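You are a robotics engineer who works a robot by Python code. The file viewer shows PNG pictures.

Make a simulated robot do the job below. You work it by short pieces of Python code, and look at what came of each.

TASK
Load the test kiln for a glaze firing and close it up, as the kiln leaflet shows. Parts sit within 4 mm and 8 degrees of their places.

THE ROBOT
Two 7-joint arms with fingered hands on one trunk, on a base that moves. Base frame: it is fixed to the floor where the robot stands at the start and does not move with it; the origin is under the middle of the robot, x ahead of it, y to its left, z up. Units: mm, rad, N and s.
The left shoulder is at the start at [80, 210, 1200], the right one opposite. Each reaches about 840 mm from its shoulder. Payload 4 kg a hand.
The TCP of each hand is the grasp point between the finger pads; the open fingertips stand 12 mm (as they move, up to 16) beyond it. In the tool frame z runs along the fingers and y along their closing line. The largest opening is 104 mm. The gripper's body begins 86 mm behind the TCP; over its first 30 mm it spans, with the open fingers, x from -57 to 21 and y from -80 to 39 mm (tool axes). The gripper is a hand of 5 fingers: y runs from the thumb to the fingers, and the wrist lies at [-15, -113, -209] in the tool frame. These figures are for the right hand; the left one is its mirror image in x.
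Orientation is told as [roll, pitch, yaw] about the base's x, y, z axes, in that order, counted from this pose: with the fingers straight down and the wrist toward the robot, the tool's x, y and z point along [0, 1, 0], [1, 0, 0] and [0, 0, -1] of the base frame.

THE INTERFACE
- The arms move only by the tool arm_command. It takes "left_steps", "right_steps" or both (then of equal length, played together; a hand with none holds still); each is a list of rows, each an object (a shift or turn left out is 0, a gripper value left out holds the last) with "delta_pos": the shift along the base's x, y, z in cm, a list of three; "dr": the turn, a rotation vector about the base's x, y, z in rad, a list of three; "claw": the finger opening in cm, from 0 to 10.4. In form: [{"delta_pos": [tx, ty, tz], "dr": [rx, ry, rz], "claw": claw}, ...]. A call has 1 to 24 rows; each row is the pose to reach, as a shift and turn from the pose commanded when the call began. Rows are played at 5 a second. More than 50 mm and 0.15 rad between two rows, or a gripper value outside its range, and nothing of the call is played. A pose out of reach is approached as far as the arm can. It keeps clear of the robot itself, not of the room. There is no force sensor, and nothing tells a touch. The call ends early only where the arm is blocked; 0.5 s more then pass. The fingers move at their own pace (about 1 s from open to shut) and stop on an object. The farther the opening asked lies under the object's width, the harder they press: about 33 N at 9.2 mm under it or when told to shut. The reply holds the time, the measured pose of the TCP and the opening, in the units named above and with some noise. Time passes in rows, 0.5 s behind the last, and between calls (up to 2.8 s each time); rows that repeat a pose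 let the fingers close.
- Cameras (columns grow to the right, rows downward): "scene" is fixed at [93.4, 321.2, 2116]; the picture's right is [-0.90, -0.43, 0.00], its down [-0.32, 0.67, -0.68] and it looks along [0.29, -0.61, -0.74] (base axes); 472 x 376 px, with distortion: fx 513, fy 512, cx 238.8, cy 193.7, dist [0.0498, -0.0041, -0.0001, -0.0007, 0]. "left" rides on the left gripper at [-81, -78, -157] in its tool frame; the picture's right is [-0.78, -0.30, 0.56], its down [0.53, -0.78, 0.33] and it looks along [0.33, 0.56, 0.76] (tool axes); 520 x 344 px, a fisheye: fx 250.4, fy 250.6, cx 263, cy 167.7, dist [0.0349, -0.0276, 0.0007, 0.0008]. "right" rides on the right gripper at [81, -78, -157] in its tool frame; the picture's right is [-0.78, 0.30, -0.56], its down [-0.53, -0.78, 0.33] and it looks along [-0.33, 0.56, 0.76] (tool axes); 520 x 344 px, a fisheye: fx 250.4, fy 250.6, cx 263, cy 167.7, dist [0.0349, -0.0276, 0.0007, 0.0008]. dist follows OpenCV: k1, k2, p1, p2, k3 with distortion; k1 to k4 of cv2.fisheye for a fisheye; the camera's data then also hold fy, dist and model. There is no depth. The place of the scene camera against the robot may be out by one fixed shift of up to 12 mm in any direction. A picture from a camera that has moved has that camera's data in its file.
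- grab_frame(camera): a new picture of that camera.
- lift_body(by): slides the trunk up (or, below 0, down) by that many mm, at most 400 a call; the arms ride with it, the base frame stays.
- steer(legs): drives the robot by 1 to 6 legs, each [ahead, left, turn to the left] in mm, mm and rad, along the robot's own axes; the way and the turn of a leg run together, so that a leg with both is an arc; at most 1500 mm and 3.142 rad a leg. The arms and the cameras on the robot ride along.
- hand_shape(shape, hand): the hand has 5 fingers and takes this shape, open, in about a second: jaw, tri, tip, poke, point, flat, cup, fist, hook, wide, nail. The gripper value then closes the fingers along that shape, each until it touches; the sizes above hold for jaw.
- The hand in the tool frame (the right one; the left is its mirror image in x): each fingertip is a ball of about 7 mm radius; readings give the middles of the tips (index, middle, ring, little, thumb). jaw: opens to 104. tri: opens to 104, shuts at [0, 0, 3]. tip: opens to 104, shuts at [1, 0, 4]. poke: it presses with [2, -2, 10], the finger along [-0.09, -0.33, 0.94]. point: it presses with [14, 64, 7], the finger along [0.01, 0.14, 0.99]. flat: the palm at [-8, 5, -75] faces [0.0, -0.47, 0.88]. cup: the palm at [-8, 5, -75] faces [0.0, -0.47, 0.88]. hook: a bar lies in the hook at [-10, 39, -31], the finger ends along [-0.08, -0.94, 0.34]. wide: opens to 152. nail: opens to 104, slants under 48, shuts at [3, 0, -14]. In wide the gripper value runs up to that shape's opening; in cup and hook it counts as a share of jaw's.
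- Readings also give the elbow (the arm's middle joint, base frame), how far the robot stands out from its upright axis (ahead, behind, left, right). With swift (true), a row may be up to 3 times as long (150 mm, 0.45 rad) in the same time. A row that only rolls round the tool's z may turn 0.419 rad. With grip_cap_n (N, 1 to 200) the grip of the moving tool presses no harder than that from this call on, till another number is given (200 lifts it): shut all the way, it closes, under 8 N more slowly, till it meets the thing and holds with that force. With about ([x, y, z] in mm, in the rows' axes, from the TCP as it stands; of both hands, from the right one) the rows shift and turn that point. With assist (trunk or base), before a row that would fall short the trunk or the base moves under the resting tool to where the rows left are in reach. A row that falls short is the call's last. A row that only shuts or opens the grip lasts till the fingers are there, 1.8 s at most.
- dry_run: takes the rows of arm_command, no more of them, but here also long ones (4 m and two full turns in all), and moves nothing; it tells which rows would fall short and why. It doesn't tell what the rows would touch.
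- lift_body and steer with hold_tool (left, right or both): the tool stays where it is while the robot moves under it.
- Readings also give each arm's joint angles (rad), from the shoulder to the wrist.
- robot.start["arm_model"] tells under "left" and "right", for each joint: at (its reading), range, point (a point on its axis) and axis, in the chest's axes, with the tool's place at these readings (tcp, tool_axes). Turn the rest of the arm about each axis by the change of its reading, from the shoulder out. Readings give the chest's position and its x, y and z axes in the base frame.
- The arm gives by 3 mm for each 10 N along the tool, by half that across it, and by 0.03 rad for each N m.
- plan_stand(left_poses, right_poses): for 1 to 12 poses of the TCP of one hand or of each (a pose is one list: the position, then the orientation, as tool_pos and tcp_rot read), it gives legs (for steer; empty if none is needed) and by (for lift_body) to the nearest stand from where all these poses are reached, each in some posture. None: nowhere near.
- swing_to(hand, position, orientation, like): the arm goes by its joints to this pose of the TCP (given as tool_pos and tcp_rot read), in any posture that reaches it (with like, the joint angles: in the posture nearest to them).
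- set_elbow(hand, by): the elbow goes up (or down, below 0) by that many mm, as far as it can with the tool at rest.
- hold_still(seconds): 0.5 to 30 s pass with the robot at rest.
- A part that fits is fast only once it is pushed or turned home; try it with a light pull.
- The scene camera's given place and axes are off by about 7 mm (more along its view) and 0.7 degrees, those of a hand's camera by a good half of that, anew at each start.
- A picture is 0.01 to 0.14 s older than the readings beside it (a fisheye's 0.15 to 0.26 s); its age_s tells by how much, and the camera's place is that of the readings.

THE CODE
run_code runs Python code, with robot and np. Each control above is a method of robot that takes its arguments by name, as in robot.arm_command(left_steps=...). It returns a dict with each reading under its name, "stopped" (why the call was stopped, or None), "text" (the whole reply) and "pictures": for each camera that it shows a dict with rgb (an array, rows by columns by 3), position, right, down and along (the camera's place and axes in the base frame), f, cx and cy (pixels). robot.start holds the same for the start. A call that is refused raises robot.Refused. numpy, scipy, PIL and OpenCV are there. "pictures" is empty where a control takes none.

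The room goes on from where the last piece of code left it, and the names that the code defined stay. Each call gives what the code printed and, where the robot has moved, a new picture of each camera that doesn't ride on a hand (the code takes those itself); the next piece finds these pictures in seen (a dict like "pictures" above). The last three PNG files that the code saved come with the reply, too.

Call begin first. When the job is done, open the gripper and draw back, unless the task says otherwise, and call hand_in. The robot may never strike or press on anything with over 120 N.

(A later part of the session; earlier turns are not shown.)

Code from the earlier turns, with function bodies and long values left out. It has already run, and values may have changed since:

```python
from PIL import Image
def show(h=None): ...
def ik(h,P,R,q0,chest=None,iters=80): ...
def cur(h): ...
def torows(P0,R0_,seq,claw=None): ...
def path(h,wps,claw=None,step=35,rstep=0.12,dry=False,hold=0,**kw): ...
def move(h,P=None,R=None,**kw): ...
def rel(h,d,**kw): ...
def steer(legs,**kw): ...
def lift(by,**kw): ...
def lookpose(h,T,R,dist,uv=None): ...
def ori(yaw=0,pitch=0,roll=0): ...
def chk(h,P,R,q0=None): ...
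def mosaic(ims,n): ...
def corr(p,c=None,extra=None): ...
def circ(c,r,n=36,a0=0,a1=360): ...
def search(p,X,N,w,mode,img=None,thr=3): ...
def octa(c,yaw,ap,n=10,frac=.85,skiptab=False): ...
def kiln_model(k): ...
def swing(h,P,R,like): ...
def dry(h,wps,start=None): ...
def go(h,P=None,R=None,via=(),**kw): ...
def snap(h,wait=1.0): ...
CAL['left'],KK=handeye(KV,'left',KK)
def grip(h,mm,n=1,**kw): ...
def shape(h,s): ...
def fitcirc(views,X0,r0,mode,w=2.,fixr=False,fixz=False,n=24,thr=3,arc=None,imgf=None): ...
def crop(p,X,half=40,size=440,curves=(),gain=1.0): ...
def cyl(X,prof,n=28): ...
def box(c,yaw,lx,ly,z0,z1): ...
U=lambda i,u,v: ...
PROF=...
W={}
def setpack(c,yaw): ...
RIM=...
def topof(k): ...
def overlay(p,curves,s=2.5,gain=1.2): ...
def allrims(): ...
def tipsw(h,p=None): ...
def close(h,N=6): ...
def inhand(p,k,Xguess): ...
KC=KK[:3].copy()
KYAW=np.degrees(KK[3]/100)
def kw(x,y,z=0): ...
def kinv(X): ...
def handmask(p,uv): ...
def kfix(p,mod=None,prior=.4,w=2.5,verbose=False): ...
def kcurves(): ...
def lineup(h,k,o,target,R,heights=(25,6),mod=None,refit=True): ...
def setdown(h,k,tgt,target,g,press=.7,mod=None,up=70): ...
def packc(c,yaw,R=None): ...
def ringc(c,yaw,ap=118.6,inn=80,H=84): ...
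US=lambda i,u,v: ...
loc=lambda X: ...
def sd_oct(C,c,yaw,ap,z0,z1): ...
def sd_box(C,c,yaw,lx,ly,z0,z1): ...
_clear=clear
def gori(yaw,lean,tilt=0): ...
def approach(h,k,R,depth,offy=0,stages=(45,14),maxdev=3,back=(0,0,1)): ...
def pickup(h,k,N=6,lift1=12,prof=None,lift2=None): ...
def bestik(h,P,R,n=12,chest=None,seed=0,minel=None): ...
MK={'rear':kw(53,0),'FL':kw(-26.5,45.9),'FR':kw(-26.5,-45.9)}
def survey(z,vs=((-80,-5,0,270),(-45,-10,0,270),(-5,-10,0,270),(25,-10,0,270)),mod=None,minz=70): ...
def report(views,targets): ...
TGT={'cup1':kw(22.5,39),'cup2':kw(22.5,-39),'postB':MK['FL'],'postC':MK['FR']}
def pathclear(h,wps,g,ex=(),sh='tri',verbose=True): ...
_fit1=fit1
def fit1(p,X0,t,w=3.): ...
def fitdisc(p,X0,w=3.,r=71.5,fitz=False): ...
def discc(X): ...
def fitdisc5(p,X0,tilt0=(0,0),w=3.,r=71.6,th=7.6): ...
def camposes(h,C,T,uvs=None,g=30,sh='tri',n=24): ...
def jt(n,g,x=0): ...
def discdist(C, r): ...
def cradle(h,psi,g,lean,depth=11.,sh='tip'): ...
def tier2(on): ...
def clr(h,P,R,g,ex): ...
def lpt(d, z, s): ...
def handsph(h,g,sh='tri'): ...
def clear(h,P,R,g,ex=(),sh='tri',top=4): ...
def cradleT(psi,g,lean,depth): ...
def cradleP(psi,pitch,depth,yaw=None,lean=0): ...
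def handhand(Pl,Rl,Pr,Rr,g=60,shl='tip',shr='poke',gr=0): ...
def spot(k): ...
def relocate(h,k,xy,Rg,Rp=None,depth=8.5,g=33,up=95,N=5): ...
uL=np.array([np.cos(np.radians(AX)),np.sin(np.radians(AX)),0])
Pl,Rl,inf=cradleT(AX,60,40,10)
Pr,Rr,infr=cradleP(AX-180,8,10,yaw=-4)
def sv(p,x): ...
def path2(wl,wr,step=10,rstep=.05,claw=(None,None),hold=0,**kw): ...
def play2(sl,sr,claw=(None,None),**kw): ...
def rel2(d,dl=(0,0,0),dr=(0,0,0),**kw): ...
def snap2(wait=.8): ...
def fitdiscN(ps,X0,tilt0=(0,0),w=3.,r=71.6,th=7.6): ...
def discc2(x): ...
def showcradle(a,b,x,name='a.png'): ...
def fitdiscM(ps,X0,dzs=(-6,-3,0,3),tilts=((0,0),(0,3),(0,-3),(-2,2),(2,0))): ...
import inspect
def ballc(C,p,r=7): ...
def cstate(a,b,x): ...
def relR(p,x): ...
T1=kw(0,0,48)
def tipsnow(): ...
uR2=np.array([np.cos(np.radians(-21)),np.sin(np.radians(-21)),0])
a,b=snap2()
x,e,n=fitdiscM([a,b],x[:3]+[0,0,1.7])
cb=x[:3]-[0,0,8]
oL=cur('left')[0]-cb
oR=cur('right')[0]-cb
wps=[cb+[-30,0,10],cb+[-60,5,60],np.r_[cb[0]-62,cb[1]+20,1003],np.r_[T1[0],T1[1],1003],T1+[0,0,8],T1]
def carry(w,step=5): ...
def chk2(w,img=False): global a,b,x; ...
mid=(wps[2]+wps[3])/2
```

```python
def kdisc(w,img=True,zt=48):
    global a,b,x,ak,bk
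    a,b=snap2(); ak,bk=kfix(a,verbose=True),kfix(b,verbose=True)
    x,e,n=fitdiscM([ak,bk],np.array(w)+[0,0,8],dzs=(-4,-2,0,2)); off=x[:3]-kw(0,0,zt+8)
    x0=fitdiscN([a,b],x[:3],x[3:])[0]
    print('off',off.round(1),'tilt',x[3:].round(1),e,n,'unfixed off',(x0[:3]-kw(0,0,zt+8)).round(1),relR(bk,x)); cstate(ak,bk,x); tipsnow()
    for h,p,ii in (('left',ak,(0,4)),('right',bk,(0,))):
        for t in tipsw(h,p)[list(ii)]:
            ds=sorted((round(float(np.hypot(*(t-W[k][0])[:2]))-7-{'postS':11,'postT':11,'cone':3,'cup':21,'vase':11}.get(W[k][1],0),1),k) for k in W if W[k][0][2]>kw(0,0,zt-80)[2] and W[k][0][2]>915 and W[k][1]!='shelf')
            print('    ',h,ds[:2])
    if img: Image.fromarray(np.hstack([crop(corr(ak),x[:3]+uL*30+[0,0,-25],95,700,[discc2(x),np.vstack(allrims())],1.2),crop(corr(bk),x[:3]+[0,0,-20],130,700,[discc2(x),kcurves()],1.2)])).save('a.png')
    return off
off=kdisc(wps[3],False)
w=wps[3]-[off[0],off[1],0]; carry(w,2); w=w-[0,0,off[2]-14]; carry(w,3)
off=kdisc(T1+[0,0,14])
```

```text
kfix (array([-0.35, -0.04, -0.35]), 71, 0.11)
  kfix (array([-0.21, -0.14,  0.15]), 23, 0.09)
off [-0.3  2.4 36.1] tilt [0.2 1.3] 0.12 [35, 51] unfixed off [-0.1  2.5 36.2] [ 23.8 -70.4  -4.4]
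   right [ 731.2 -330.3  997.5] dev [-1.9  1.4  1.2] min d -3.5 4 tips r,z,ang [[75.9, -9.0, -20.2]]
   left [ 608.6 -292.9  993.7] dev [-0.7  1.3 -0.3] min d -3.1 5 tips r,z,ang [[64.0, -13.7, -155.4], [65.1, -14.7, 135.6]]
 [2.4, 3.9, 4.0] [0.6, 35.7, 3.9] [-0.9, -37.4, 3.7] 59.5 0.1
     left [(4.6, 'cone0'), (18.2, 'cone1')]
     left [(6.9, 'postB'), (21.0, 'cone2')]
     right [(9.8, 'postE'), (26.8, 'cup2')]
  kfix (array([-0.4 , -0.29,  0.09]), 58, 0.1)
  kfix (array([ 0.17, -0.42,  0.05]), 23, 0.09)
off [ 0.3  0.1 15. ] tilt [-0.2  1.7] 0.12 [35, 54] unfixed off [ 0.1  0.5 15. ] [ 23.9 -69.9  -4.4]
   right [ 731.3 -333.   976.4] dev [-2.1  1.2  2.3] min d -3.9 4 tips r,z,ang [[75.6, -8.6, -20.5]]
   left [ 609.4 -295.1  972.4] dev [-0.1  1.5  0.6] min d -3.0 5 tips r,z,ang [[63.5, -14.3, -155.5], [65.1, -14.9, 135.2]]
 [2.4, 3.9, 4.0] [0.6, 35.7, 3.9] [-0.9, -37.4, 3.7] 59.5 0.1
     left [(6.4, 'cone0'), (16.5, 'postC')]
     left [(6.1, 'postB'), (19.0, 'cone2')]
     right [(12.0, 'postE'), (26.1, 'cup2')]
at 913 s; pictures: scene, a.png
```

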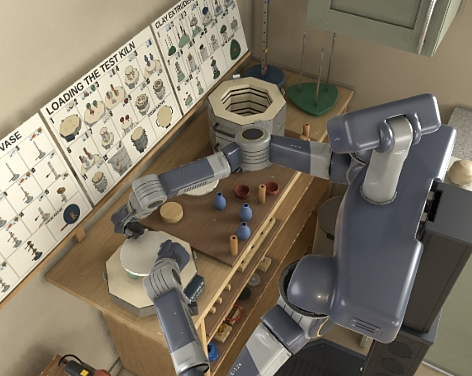

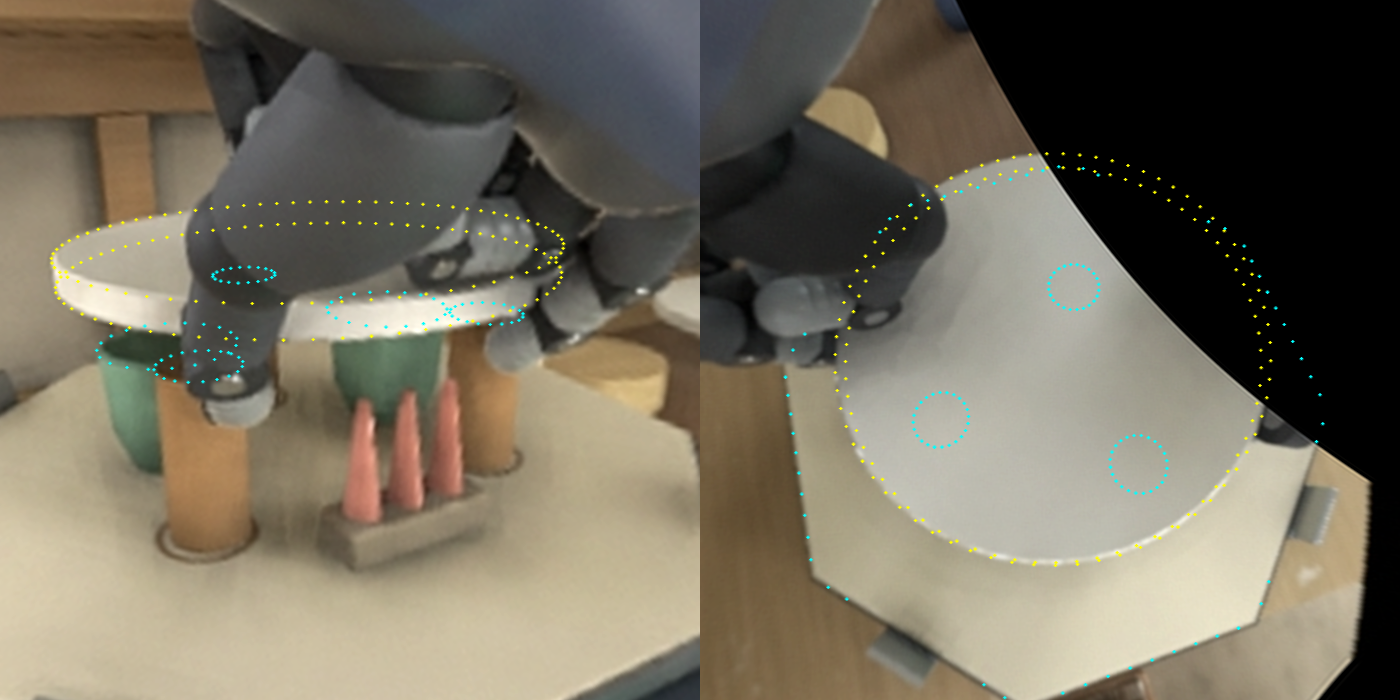

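```python
rel2((0,0,0),dl=[0,0,-1.5],dr=[0,0,1.5],step=1)
rel2((-.3,0,-10),step=2)
off=kdisc(T1+[0,0,5],False)
rel2((-off[0]*.7,-off[1]*.7,0),step=1)
rel2((0,0,-min(off[2],6)-.6),step=1)
off=kdisc(T1)
```

```text
kfix (array([-0.24, -1.15, -0.15]), 44, 0.12)
  kfix (array([ 0.53,  1.02, -0.45]), 24, 0.18)
off [-0.1  0.1  4.1] tilt [0.1 0. ] 0.11 [36, 54] unfixed off [-0.9 -0.7  4.2] [ 23.6 -70.3  -3.2]
   right [ 731.4 -332.5  966.6] dev [-1.7  1.7  1. ] min d -3.5 4 tips r,z,ang [[75.5, -9.4, -20.2]]
   left [ 608.6 -295.2  960.5] dev [-0.6  1.4  0.2] min d -2.9 5 tips r,z,ang [[64.6, -13.5, -155.6], [65.6, -14.8, 136.1]]
 [2.4, 3.9, 4.0] [0.6, 35.7, 3.9] [-0.9, -37.4, 3.7] 59.6 0.1
     left [(6.8, 'cone0'), (17.1, 'postC')]
     left [(6.9, 'postB'), (18.7, 'cone2')]
     right [(11.7, 'postE'), (26.4, 'cup2')]
  kfix (array([-1.56, -0.13,  0.08]), 41, 0.14)
  kfix (array([-0.06,  0.61, -0.67]), 28, 0.2)
off [-0.1  0.3  0.6] tilt [-0.2 -0.1] 0.11 [36, 53] unfixed off [-0.1 -0.2  1. ] [ 23.5 -70.8  -4.1]
   right [ 731.9 -332.3  962.3] dev [-1.3  2.   1.3] min d -2.7 5 tips r,z,ang [[75.8, -10.5, -20.0]]
   left [ 608.6 -295.2  956. ] dev [-0.6  1.5  0.3] min d -2.5 5 tips r,z,ang [[64.5, -14.6, -155.5], [65.6, -15.6, 136.1]]
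 [2.4, 3.9, 4.0] [0.6, 35.7, 3.9] [-0.9, -37.4, 3.7] 59.5 0.1
     left [(6.7, 'cone0'), (17.0, 'postC')]
     left [(6.9, 'postB'), (18.7, 'cone2')]
     right [(11.8, 'postE'), (26.8, 'cup2')]
at 919 s; pictures: scene, a.png
```

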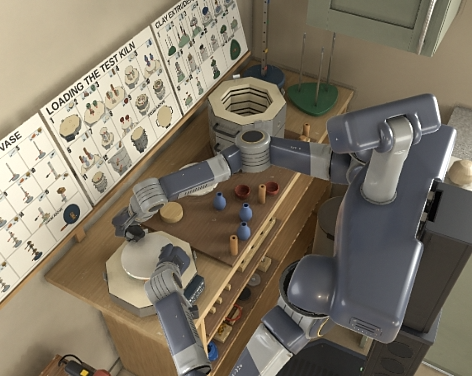

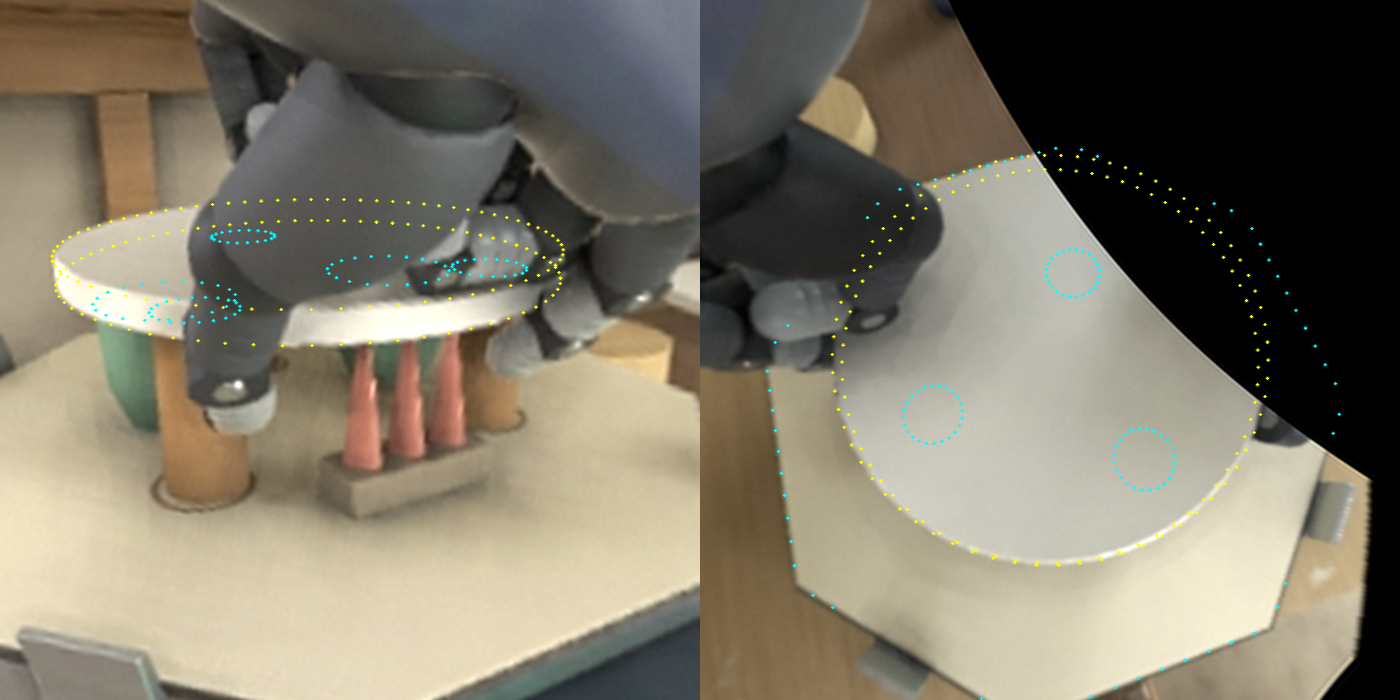

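```python
rel2((0,0,-1),dl=uL*3,dr=uR2*6,step=.8)
off=kdisc(T1,False)
rel2((0,0,0),dl=uL*5,dr=uR2*5,step=1.5)
off=kdisc(T1)
```

```text
kfix (array([-1.22,  0.55,  0.3 ]), 40, 0.16)
  kfix (array([ 0.86, -0.21, -1.04]), 27, 0.14)
off [-0.   0.3  0.8] tilt [-0.3 -0.1] 0.11 [38, 51] unfixed off [-0.9  0.6  1.6] [ 26.8 -76.5  -5.5]
   right [ 737.2 -335.9  960.3] dev [-1.6  0.6  0.4] min d 3.0 33 tips r,z,ang [[79.5, -10.8, -21.4]]
   left [ 606.2 -295.9  955.4] dev [-0.1  0.3  0.8] min d -1.0 5 tips r,z,ang [[69.3, -15.8, -155.3], [66.8, -14.8, 137.7]]
 [2.7, 1.2, 2.5] [-0.8, 37.5, 3.4] [0.2, -37.6, 2.9] 61.6 0.1
     left [(10.4, 'cone0'), (19.7, 'postC')]
     left [(9.0, 'postB'), (17.9, 'cone2')]
     right [(16.0, 'postE'), (28.9, 'cup2')]
  kfix (array([ 0.03, -0.05,  0.06]), 39, 0.18)
  kfix (array([-0.06,  0.88, -0.55]), 27, 0.15)
off [-0.   0.2  0.9] tilt [-0.5 -0.1] 0.12 [40, 51] unfixed off [-0.1 -0.5  1.1] [ 28.8 -81.1  -4.2]
   right [ 741.8 -338.3  961.1] dev [-1.6 -0.   1.1] min d 3.4 33 tips r,z,ang [[84.6, -10.5, -21.7]]
   left [ 600.9 -295.2  954.9] dev [-0.5  0.2  0.2] min d 2.8 4 tips r,z,ang [[73.8, -16.6, -157.7], [71.4, -15.3, 140.0]]
 [2.7, 1.2, 2.5] [-0.8, 37.5, 3.4] [0.2, -37.6, 2.9] 61.5 0.1
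     left [(12.6, 'cone0'), (24.8, 'postC')]
     left [(14.2, 'postB'), (18.6, 'cone2')]
     right [(20.8, 'postE'), (33.0, 'cup2')]
at 924 s; pictures: scene, a.png
```

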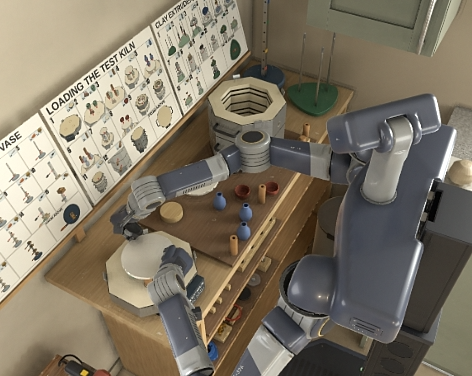

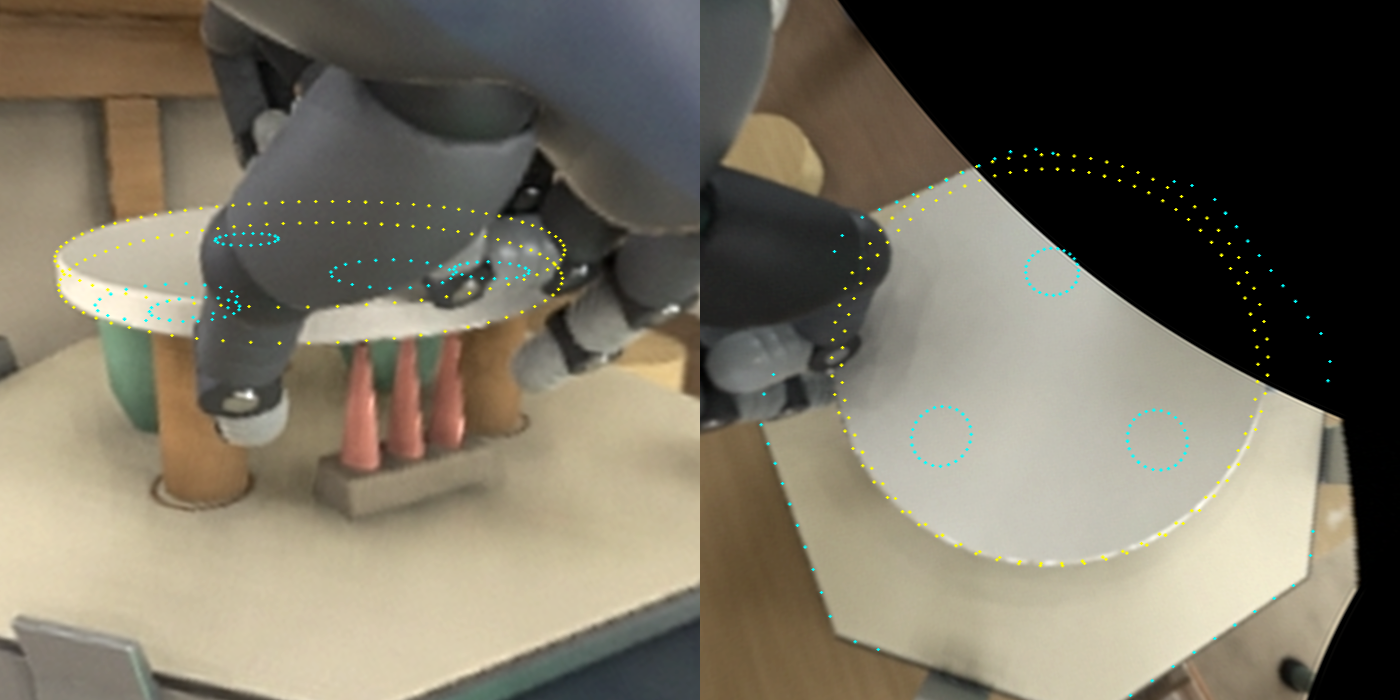

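```python
W['shelf1'][0]=kw(0,0,48)
rel2((0,0,0),dl=uL*20+[0,0,2],dr=uR2*2,step=4)
rel2((0,0,0),dl=uL*15+[0,0,45],dr=[-1,-3,40],step=8)
print(clear('right',*cur('right'),0,(),'poke'),clear('left',*cur('left'),60,(),'tip'))
rel2((0,0,0),dl=[-40,30,60],dr=[-50,-70,35],step=15)
show('left');show('right')
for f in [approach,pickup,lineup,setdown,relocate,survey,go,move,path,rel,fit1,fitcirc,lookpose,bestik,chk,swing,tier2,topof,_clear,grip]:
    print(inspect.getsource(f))
print(PROF,RIM,TGT,MK)
```

```text
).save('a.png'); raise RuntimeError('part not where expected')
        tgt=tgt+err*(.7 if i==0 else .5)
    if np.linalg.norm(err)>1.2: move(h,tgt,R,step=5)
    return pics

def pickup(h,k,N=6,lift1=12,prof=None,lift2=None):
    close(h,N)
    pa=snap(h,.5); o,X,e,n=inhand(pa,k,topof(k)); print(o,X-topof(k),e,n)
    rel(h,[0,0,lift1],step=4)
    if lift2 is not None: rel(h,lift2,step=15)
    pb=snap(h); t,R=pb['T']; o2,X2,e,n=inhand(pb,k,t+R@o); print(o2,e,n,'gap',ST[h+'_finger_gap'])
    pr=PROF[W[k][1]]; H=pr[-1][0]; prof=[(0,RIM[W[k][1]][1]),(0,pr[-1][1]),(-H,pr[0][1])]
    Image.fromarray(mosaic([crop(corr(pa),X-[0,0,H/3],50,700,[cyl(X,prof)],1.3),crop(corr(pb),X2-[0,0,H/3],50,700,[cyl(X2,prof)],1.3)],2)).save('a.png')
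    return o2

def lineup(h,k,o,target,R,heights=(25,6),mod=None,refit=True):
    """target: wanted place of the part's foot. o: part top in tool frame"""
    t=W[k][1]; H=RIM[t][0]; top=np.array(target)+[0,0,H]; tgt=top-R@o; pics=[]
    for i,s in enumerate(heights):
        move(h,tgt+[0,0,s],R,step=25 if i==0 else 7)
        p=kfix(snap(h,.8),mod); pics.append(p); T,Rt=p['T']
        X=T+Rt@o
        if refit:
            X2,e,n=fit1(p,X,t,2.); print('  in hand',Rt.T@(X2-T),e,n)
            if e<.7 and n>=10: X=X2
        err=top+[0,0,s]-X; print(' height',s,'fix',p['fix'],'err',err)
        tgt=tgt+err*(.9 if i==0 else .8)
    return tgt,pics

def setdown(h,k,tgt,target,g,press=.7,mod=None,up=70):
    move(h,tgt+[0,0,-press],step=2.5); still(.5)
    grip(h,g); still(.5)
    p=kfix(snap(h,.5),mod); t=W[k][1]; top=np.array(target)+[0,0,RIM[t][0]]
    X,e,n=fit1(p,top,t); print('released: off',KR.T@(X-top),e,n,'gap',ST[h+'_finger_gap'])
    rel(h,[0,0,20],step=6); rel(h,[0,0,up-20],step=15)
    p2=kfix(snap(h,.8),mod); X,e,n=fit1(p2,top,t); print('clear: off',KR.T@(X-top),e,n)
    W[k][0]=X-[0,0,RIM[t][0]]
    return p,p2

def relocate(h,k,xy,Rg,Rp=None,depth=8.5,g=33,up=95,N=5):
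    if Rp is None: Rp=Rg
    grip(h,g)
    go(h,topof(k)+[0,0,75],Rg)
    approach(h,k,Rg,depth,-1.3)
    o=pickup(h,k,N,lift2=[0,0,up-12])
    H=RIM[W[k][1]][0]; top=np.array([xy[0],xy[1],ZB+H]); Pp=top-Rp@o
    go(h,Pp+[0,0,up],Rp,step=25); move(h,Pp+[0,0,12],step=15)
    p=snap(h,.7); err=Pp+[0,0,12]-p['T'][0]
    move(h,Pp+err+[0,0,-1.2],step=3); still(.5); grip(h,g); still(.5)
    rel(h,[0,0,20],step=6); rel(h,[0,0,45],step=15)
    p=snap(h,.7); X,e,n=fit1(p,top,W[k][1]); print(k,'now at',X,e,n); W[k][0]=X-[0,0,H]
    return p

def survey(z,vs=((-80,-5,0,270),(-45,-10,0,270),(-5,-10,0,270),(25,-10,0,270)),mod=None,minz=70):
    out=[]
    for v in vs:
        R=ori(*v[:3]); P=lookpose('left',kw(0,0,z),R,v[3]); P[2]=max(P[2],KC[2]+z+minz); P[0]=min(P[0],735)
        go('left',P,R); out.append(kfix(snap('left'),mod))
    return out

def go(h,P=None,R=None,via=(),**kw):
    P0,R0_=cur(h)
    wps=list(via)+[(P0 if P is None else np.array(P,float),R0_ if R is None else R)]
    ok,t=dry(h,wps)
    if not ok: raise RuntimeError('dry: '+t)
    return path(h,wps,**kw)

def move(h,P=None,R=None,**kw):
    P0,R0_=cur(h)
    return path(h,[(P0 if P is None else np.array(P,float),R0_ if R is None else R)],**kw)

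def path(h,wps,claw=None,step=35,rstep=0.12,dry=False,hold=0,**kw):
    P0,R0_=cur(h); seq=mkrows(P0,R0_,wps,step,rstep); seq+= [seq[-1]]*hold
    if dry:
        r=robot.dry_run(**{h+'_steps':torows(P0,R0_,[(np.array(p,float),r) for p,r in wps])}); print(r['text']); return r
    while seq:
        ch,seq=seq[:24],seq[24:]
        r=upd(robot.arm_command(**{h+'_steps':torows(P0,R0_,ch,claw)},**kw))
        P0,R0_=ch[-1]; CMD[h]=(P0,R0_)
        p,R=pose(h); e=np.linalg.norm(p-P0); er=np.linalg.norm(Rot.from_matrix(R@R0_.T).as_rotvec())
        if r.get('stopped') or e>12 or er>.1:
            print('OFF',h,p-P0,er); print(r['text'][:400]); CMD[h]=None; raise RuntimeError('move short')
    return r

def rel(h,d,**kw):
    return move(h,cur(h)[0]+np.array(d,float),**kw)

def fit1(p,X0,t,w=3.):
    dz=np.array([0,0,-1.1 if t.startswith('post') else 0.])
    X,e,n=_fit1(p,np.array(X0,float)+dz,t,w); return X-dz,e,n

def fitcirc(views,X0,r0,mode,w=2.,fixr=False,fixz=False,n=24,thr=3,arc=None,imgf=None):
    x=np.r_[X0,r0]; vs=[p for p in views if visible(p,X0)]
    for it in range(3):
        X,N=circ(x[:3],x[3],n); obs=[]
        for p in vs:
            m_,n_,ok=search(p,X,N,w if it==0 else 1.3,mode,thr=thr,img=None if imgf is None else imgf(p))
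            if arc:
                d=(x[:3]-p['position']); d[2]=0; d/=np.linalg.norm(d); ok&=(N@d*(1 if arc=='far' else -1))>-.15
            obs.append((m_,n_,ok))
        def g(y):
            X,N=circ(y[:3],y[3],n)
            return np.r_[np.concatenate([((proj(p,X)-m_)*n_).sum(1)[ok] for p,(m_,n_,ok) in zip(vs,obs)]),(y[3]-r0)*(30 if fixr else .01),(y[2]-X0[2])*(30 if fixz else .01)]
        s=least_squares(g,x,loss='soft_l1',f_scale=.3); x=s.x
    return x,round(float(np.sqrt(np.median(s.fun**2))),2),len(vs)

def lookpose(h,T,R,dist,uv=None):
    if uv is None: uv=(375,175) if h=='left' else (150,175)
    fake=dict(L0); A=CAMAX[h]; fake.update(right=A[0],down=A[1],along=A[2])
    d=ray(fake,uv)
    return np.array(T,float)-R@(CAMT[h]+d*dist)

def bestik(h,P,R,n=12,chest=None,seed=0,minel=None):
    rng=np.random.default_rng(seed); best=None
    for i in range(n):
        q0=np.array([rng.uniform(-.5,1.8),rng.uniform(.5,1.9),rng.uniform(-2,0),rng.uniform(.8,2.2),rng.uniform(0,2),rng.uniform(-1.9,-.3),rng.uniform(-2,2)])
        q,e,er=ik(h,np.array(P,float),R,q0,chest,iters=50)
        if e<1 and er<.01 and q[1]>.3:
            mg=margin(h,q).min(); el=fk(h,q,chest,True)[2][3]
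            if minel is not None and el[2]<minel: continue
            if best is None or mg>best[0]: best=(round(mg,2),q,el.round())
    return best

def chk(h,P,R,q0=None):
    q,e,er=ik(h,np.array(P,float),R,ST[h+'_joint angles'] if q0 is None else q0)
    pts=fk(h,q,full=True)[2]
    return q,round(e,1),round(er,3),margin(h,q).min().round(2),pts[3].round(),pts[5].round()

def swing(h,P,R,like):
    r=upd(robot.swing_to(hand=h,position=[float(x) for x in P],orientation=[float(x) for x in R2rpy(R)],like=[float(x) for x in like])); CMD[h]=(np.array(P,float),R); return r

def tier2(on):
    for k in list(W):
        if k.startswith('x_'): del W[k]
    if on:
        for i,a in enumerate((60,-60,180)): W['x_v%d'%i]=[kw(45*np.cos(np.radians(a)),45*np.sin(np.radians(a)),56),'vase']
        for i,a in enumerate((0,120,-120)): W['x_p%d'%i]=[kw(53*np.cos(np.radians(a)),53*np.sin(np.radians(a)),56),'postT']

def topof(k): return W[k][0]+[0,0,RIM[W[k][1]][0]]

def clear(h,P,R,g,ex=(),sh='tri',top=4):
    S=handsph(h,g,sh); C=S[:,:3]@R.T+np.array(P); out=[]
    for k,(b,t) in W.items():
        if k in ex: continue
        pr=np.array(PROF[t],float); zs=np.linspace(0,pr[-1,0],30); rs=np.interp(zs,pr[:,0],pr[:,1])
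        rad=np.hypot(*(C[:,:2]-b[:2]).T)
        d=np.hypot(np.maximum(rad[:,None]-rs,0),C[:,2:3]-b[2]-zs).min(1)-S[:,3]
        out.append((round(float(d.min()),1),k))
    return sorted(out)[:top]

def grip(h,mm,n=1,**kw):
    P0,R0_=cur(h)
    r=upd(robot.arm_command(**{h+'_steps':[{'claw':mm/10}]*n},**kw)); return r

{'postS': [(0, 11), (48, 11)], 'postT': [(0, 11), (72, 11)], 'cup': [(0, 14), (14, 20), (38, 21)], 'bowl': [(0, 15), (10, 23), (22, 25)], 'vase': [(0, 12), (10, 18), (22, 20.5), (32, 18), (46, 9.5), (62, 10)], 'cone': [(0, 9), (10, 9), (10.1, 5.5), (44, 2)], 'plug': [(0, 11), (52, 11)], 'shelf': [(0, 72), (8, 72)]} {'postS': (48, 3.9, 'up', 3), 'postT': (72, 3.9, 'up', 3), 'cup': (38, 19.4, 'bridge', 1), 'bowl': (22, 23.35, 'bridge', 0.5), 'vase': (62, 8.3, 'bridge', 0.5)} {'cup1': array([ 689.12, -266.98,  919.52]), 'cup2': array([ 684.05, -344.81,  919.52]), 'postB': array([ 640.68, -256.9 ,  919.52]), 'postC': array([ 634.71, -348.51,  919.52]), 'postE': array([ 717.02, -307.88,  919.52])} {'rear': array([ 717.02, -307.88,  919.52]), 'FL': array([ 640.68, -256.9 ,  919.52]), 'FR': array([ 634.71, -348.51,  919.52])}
at 930 s; pictures: scene
```

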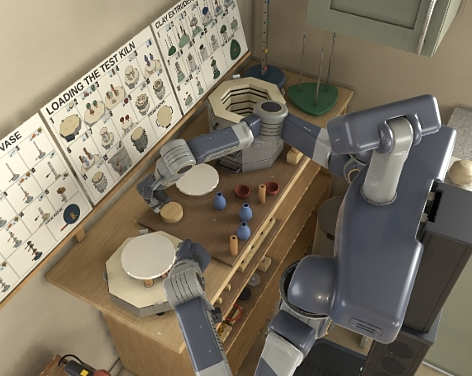

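```python
show('left');show('right')
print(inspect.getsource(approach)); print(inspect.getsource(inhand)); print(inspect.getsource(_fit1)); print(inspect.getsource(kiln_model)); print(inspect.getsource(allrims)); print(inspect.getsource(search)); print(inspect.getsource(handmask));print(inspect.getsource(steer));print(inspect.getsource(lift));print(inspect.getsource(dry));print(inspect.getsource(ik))
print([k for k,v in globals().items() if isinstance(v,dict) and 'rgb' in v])
```

```text
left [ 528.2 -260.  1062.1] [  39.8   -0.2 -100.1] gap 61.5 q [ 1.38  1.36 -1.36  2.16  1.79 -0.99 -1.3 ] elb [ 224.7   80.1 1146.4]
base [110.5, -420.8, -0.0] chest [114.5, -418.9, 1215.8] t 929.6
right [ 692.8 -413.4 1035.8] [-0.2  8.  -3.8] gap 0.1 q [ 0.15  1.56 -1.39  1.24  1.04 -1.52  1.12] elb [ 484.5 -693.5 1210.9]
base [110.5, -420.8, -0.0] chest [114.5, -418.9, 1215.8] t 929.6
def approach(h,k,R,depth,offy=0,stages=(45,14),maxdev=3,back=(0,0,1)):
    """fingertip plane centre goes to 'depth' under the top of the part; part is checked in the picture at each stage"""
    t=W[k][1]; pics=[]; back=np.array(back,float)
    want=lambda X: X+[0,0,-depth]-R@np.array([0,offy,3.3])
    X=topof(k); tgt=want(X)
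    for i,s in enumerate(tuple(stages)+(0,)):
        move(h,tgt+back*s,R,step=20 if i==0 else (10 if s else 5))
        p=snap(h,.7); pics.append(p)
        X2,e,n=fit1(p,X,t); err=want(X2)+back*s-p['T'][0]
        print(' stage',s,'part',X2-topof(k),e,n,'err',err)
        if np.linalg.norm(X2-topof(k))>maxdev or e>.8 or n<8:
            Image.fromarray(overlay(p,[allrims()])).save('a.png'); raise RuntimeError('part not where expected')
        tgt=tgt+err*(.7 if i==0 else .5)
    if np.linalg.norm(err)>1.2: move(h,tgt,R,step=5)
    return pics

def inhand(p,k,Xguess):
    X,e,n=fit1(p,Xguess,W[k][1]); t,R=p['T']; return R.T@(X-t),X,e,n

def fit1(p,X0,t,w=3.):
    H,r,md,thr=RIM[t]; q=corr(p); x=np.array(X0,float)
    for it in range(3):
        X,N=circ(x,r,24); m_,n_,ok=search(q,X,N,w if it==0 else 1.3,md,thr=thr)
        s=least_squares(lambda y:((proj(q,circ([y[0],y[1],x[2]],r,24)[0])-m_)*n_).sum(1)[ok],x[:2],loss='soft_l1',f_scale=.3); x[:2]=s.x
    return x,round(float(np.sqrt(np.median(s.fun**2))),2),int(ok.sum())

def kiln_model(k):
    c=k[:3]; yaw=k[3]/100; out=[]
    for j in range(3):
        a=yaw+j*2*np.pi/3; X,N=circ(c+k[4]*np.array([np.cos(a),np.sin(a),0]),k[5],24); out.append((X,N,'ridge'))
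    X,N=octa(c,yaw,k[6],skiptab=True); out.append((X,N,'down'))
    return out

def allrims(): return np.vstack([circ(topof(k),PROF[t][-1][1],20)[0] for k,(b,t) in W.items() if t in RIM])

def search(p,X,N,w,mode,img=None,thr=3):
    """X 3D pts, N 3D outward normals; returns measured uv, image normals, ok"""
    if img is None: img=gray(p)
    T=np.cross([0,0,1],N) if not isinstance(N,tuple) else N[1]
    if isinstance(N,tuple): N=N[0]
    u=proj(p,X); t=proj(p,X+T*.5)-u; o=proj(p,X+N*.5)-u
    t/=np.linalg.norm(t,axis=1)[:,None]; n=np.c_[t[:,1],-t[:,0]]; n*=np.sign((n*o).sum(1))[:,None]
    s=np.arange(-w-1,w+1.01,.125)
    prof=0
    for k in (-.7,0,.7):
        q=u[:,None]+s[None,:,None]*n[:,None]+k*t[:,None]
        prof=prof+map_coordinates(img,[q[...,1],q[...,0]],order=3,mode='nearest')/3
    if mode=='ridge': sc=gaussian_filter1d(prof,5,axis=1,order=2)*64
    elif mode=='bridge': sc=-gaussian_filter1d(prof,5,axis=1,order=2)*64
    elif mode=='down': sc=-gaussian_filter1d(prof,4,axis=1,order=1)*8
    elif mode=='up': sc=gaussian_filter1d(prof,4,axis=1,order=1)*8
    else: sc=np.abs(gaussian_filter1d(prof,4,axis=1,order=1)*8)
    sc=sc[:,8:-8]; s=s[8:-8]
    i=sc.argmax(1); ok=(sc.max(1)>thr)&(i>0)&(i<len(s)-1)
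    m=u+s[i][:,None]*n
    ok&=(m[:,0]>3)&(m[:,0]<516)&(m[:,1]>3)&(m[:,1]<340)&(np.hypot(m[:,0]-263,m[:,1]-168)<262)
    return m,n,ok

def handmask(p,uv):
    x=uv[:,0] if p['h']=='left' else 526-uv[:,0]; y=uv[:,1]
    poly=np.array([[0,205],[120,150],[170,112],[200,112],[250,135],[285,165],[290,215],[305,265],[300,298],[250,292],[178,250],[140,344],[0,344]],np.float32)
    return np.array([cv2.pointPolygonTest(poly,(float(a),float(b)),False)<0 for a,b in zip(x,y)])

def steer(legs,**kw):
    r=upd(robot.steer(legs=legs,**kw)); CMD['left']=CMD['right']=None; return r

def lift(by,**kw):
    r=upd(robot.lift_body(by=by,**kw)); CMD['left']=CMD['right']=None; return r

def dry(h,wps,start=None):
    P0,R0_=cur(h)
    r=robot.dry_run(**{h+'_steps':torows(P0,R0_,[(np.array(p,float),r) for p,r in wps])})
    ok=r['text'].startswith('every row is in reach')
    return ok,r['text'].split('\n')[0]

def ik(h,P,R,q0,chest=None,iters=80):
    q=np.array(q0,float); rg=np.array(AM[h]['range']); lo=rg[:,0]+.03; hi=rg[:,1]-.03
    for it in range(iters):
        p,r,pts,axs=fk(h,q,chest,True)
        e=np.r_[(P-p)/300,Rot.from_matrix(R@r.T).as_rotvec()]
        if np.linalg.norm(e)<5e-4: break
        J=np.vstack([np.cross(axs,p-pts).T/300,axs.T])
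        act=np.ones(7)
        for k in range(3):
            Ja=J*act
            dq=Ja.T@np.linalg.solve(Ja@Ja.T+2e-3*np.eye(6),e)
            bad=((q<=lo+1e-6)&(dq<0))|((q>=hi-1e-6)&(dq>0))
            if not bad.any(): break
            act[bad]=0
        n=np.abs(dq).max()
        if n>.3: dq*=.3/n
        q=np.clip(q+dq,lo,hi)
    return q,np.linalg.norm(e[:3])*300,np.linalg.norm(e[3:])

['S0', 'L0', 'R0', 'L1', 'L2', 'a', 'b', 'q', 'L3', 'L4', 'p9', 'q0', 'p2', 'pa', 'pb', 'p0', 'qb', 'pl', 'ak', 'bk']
at 930 s; pictures: none, as the robot has not moved
```

```python
Pp=np.array([440,-900,1100.]); Rp=ori(-25)
wp=[(np.array([600,-600,1090.]),ori(-10)),(np.array([470,-740,1110.]),ori(-20)),(Pp,Rp)]
pathclear('right',wp,0,(),'poke'); print(dry('right',wp))
VT={'vase2':kw(22.5,39,56),'vase3':kw(22.5,-39,56),'vase1':kw(-45,0,56)}
for k in VT:
    for yaw in (-110,-90,-70,-50,-30,-10):
        R=ori(yaw); P=topof(k)+[0,0,-7]-R@np.array([0,-1.3,3.3]); P2=P-W[k][0]+VT[k]
        print(k,yaw,clear('left',P,R,31,(k,),'tri',2),chk('left',P,R)[1:5],chk('left',P2,R)[1:5])
```

```text
hand (74.3, 'shelf1', array([ 686., -429., 1040.])) arm (116, 'stack', array([ 634., -532., 1070.])) jmargin 0.03 q [ 1.84  1.26 -0.93  2.    1.24 -1.68  0.36]
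(True, 'every row is in reach')
vase2 -110 [(44.3, 'shelf2'), (44.5, 'bowl1')] (np.float64(0.1), np.float64(0.0), np.float64(0.39), array([ 473., -296., 1157.])) (np.float64(0.0), np.float64(0.0), np.float64(0.32), array([ 459.,  -68., 1216.]))
vase2 -90 [(37.8, 'shelf2'), (44.7, 'bowl1')] (np.float64(0.1), np.float64(0.0), np.float64(0.74), array([ 482., -250., 1149.])) (np.float64(0.0), np.float64(0.0), np.float64(0.57), array([ 434.,  -28., 1210.]))
vase2 -70 [(33.4, 'shelf2'), (47.5, 'board')] (np.float64(0.1), np.float64(0.0), np.float64(0.83), array([ 482., -233., 1142.])) (np.float64(0.0), np.float64(0.0), np.float64(0.6), array([ 410.,   -0., 1209.]))
vase2 -50 [(31.2, 'shelf2'), (47.5, 'board')] (np.float64(0.0), np.float64(0.0), np.float64(0.9), array([ 476., -238., 1121.])) (np.float64(0.1), np.float64(0.0), np.float64(0.58), array([ 394.,   16., 1217.]))
vase2 -30 [(32.0, 'shelf2'), (47.5, 'board')] (np.float64(0.0), np.float64(0.0), np.float64(0.81), array([ 463., -262., 1097.])) (np.float64(0.0), np.float64(0.0), np.float64(0.57), array([ 391.,   18., 1221.]))
vase2 -10 [(31.1, 'shelf2'), (47.5, 'board')] (np.float64(0.1), np.float64(0.0), np.float64(0.6), array([ 445., -298., 1083.])) (np.float64(0.0), np.float64(0.0), np.float64(0.64), array([ 404.,    6., 1197.]))
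vase3 -110 [(26.6, 'postD'), (37.6, 'vase1')] (np.float64(0.0), np.float64(0.0), np.float64(0.82), array([ 483., -230., 1147.])) (np.float64(0.0), np.float64(0.0), np.float64(0.41), array([ 473., -102., 1215.]))
vase3 -90 [(26.4, 'postD'), (30.8, 'vase1')] (np.float64(0.0), np.float64(0.0), np.float64(0.83), array([ 484., -209., 1144.])) (np.float64(0.0), np.float64(0.0), np.float64(0.6), array([ 455.,  -61., 1210.]))
vase3 -70 [(28.5, 'vase1'), (30.2, 'postD')] (np.float64(0.0), np.float64(0.0), np.float64(0.9), array([ 478., -206., 1123.])) (np.float64(0.1), np.float64(0.0), np.float64(0.59), array([ 438.,  -34., 1212.]))
vase3 -50 [(31.8, 'vase1'), (40.5, 'postD')] (np.float64(0.0), np.float64(0.0), np.float64(0.84), array([ 465., -223., 1091.])) (np.float64(0.0), np.float64(0.0), np.float64(0.57), array([ 428.,  -21., 1221.]))
vase3 -30 [(39.2, 'vase1'), (40.6, 'vase2')] (np.float64(0.0), np.float64(0.0), np.float64(0.59), array([ 447., -255., 1064.])) (np.float64(0.0), np.float64(0.0), np.float64(0.59), array([ 431.,  -25., 1215.]))
vase3 -10 [(39.6, 'vase2'), (47.0, 'vase1')] (np.float64(0.1), np.float64(0.0), np.float64(0.36), array([ 425., -294., 1047.])) (np.float64(0.0), np.float64(0.0), np.float64(0.67), array([ 444.,  -47., 1185.]))
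vase1 -110 [(16.6, 'postA'), (27.0, 'vase3')] (np.float64(0.1), np.float64(0.0), np.float64(0.83), array([ 480., -154., 1146.])) (np.float64(0.0), np.float64(0.0), np.float64(0.48), array([ 431.,  -24., 1211.]))
vase1 -90 [(14.8, 'postA'), (20.8, 'vase3')] (np.float64(0.0), np.float64(0.0), np.float64(0.84), array([ 475., -136., 1143.])) (np.float64(0.1), np.float64(0.0), np.float64(0.61), array([ 406.,    4., 1208.]))
vase1 -70 [(19.4, 'postA'), (22.5, 'vase3')] (np.float64(0.0), np.float64(0.0), np.float64(0.89), array([ 466., -136., 1116.])) (np.float64(0.0), np.float64(0.0), np.float64(0.59), array([ 386.,   23., 1213.]))
vase1 -50 [(20.8, 'vase3'), (28.0, 'postA')] (np.float64(0.0), np.float64(0.0), np.float64(0.78), array([ 453., -156., 1075.])) (np.float64(0.0), np.float64(0.0), np.float64(0.56), array([ 375.,   32., 1224.]))
vase1 -30 [(26.9, 'vase3'), (35.8, 'postA')] (np.float64(0.0), np.float64(0.0), np.float64(0.49), array([ 435., -192., 1040.])) (np.float64(0.0), np.float64(0.0), np.float64(0.58), array([ 381.,   27., 1217.]))
vase1 -10 [(34.0, 'postA'), (37.6, 'vase3')] (np.float64(0.0), np.float64(0.0), np.float64(0.24), array([ 414., -236., 1015.])) (np.float64(0.0), np.float64(0.0), np.float64(0.62), array([ 402.,    6., 1182.]))
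at 930 s; pictures: scene
```

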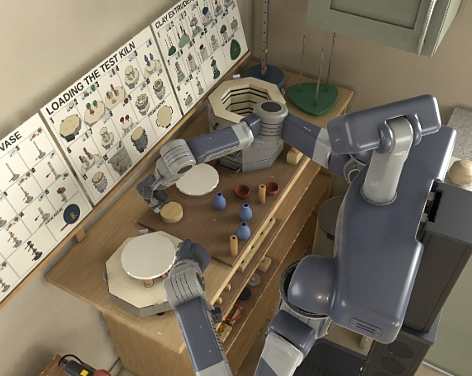

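```python
wp=[(np.array([600,-600,1050.]),ori(5)),(np.array([450,-740,1040.]),ori(10)),(np.array([420,-900,1030.]),ori(0))]
r_=pathclear('right',wp,0,(),'poke'); print(dry('right',wp))
go('right',*wp[-1],via=wp[:-1]); shape('right','tri'); grip('right',33); show('right')
shape('left','tri'); grip('left',31)
k='vase2'; R=ori(-50)
wp=[(np.array([540,-400,1060.]),ori(-70)),(topof(k)+[0,0,80],R)]
pathclear('left',wp,31)
go('left',*wp[-1],via=wp[:-1]); show('left')
pics=approach('left',k,R,7,-1.3)
p=pics[-1]; Image.fromarray(mosaic([crop(corr(q),topof(k)-[0,0,20],55,600,[allrims()],1.3) for q in (pics[0],pics[-1])],2)).save('a.png')
```

```text
hand (68.8, 'stack', array([ 433., -829., 1034.])) arm (55, 'counter', array([ 423., -882., 1031.])) jmargin 0.03 q [ 1.84  0.88 -0.81  1.92  1.22 -1.77 -0.33]
(True, 'every row is in reach')
right [ 418.2 -900.2 1030.8] [-0.1 -0.2  0.2] gap 32.5 q [ 1.87  0.91 -0.85  1.94  1.25 -1.74 -0.3 ] elb [ 105.5 -843.6 1021. ]
base [110.5, -420.8, -0.0] chest [110.8, -419.8, 1214.0] t 937.1
hand (70.4, 'vase2', array([ 616., -623., 1004.])) arm (167, 'parts', array([ 616., -623., 1004.])) jmargin 0.43 q [-0.16  1.66 -1.72  1.13  1.41 -0.9   0.52]
left [ 615.6 -623.2 1005.7] [  0.2  -0.1 -50.2] gap 30.9 q [-0.14  1.65 -1.7   1.16  1.38 -0.9   0.54] elb [ 488.4 -232.1 1245.1]
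base [110.5, -420.8, -0.0] chest [112.4, -422.0, 1218.8] t 944.2
 stage 45 part [-1.67  0.63  0.  ] 0.18 24 err [-1.41  0.81  0.44]
 stage 14 part [ 0.09 -0.03  0.  ] 0.28 24 err [-0.05  0.53 -0.72]
 stage 0 part [-1.86  0.8   0.  ] 0.2 24 err [-1.   -0.2   0.05]
at 950 s; pictures: scene, a.png
```

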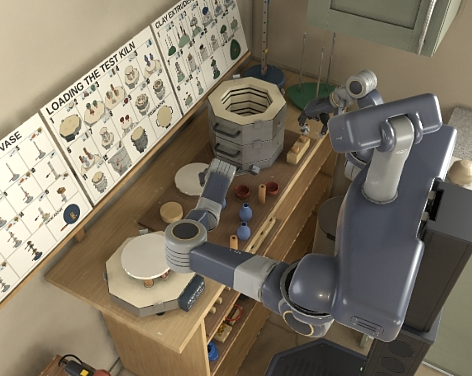

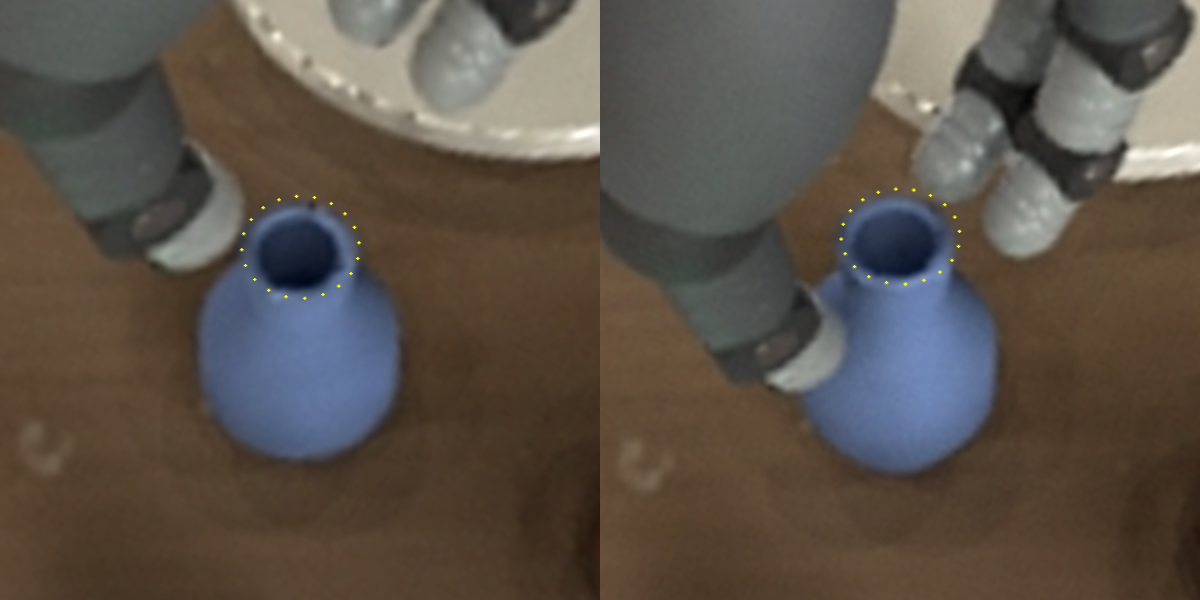

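```python
o=pickup('left',k,5,lift2=[0,0,60])
# kiln model with occlusion by the top shelf
def occl(p,X,zt):
    C=p['position']; z=KC[2]+zt; bad=np.zeros(len(X),bool)
    for zz in (z,z-8):
        s=(zz-C[2])/(X[:,2]-C[2]); Y=C+(X-C)*s[:,None]; bad|=(s>0)&(s<1)&(np.hypot(*(Y-KC)[:,:2].T)<76)
    return bad
SHELF={'z':56.5,'c':np.zeros(2)}
if '_kfix' not in globals(): _kfix=kfix
def kfix(p,mod=None,**kw_):
    if mod is None and SHELF['z']:
        X,N=octa(KC,np.radians(KYAW),KK[6],skiptab=True); ok=~occl(p,X,SHELF['z'])
        if SHELF['z']>100: ok&=~occl(p,X,56.5)
        Xs,Ns=circ(kw(*SHELF['c'],SHELF['z']),71.6,60); far=(Ns*(Xs-p['position'])).sum(1)>0; Xs=Xs-np.where(far,0,7.6)[:,None]*np.array([0,0,1.])
        mod=[(X[ok],N[ok],'down'),(Xs,Ns,'down')]
    return _kfix(p,mod,**kw_)
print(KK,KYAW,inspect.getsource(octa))
```

```text
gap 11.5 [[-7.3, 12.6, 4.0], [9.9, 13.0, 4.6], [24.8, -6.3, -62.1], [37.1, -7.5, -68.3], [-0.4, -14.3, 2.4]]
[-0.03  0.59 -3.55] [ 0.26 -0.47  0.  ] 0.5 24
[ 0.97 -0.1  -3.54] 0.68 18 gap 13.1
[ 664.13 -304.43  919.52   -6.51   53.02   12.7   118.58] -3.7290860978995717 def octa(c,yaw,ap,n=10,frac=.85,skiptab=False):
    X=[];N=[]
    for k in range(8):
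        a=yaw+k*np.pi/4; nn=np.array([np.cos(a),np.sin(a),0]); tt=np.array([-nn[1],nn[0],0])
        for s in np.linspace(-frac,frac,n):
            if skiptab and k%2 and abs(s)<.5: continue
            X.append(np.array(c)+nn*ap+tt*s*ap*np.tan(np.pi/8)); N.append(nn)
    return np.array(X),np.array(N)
at 955 s; pictures: scene, a.png
```

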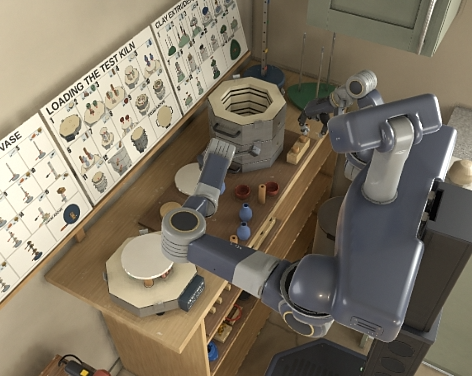

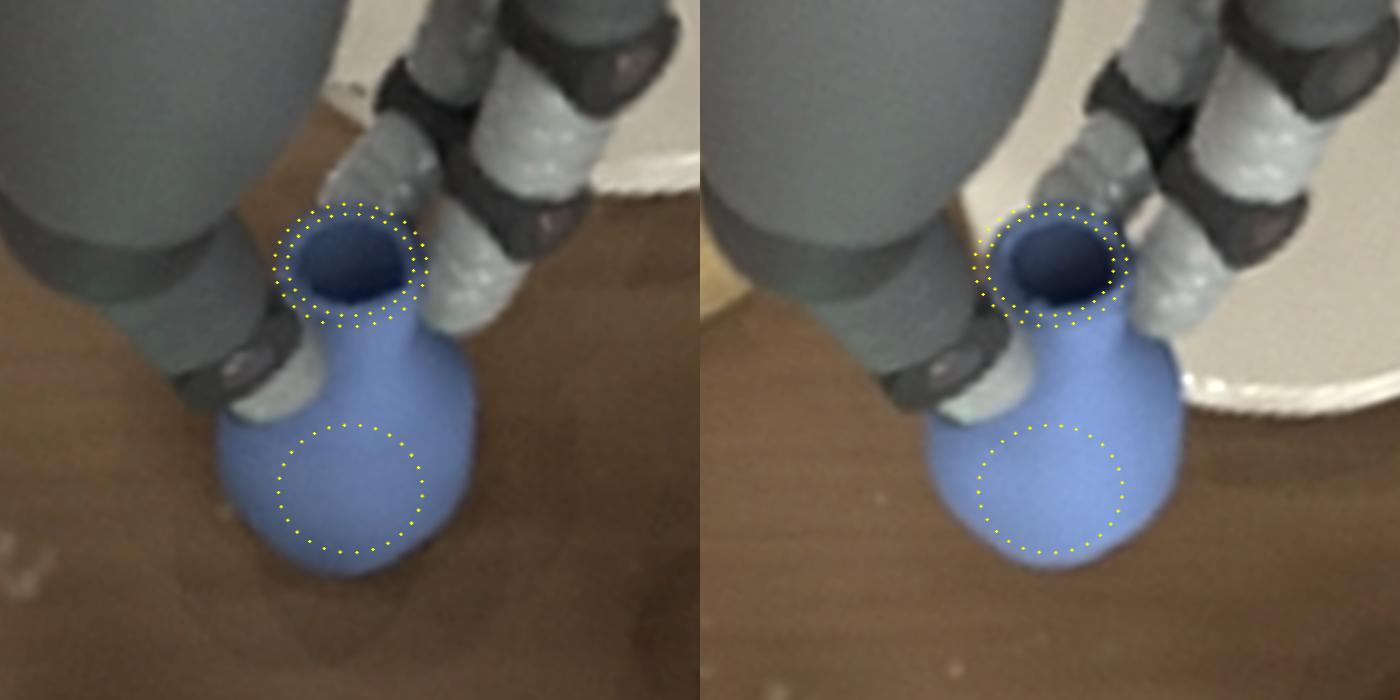

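```python
p=snap('left',.5); t,Rt=p['T']
for r0 in (6.5,7):
    RIM['vase']=(62,r0,'up',3); X,e,n=fit1(p,t+Rt@o,'vase'); print(r0,Rt.T@(X-t),e,n)
print(fitcirc([corr(p)],X,6.8,'up',fixz=True)[:2])
RIM['vase']=(62,6.8,'up',3); o=inhand(p,k,t+Rt@o)[0]; print(o)
VT={'vase2':kw(22.5,39,56.4),'vase3':kw(22.5,-39,56.4),'vase1':kw(-45,0,56.4)}
rel('left',[0,0,1078-cur('left')[0][2]],step=20)
P=VT[k]+[0,0,62+40]-R@o
pathclear('left',[(P,R)],18,(k,))
go('left',P,R,step=25)
tgt,pics=lineup('left',k,o,VT[k],R,heights=(30,6))
def showplace(p,T,H=62,name='a.png'):
    Image.fromarray(np.hstack([crop(corr(p),T+[0,0,H/2],55,700,[cyl(T,[(0,12),(H,10)])],1.1),crop(corr(p),kw(0,0,40),150,700,[discc2(np.r_[kw(*SHELF['c'],SHELF['z']),0,0]),octa(KC,np.radians(KYAW),KK[6])[0]],1.1)])).save(name)
showplace(pics[-1],VT[k]+[0,0,6])
```

```text
6.5 [-0.16  0.83 -3.55] 0.4 23
7 [-0.32  0.9  -3.55] 0.2 24
Traceback (most recent call last):
  File "code122", line 4, in <module>
    print(fitcirc([corr(p)],X,6.8,'up',fixz=True)[:2])
          ~~~~~~~^^^^^^^^^^^^^^^^^^^^^^^^^^^^^^^^
  File "code36", line 34, in fitcirc
    s=least_squares(g,x,loss='soft_l1',f_scale=.3); x=s.x
  File "code36", line 33, in g
    return np.r_[np.concatenate([((proj(p,X)-m_)*n_).sum(1)[ok] for p,(m_,n_,ok) in zip(vs,obs)]),(y[3]-r0)*(30 if fixr else .01),(y[2]-X0[2])*(30 if fixz else .01)]
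                 ~~~~~~~~~~~~~~^^^^^^^^^^^^^^^^^^^^^^^^^^^^^^^^^^^^^^^^^^^^^^^^^^^^^^^^^^^^^^^^^^
ValueError: need at least one array to concatenate
at 956 s; pictures: scene
```

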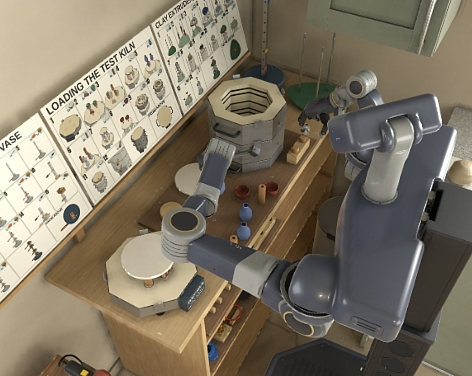

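```python
RIM['vase']=(62,7.1,'up',3); o=inhand(p,k,t+Rt@o)[0]; print(o)
VT={'vase2':kw(22.5,39,56.4),'vase3':kw(22.5,-39,56.4),'vase1':kw(-45,0,56.4)}
rel('left',[0,0,1078-cur('left')[0][2]],step=20)
P=VT[k]+[0,0,62+40]-R@o
pathclear('left',[(P,R)],18,(k,))
go('left',P,R,step=25)
tgt,pics=lineup('left',k,o,VT[k],R,heights=(30,6))
def showplace(p,T,H=62,name='a.png'):
    Image.fromarray(np.hstack([crop(corr(p),T+[0,0,H/2],55,700,[cyl(T,[(0,12),(H,10)])],1.1),crop(corr(p),kw(0,0,40),150,700,[discc2(np.r_[kw(*SHELF['c'],SHELF['z']),0,0]),octa(KC,np.radians(KYAW),KK[6])[0]],1.1)])).save(name)
showplace(pics[-1],VT[k]+[0,0,6])
```

```text
[-0.31  0.87 -3.55]
hand (87.8, 'shelf1', array([ 689., -266., 1074.])) arm (156, 'leaflet', array([ 689., -266., 1074.])) jmargin 0.39 q [ 0.76  1.64 -1.41  1.35  1.78 -1.12 -0.31]
  in hand [-0.38  1.21 -3.55] 0.28 24
 height 30 fix (array([ 0.81, -0.42, -0.87]), 86, 0.16) err [-0.78  0.08 -0.49]
  in hand [-0.39  1.22 -3.55] 0.27 24
 height 6 fix (array([ 0.71,  0.35, -0.52]), 82, 0.15) err [-0.26  0.54 -0.61]
at 965 s; pictures: scene, a.png
```

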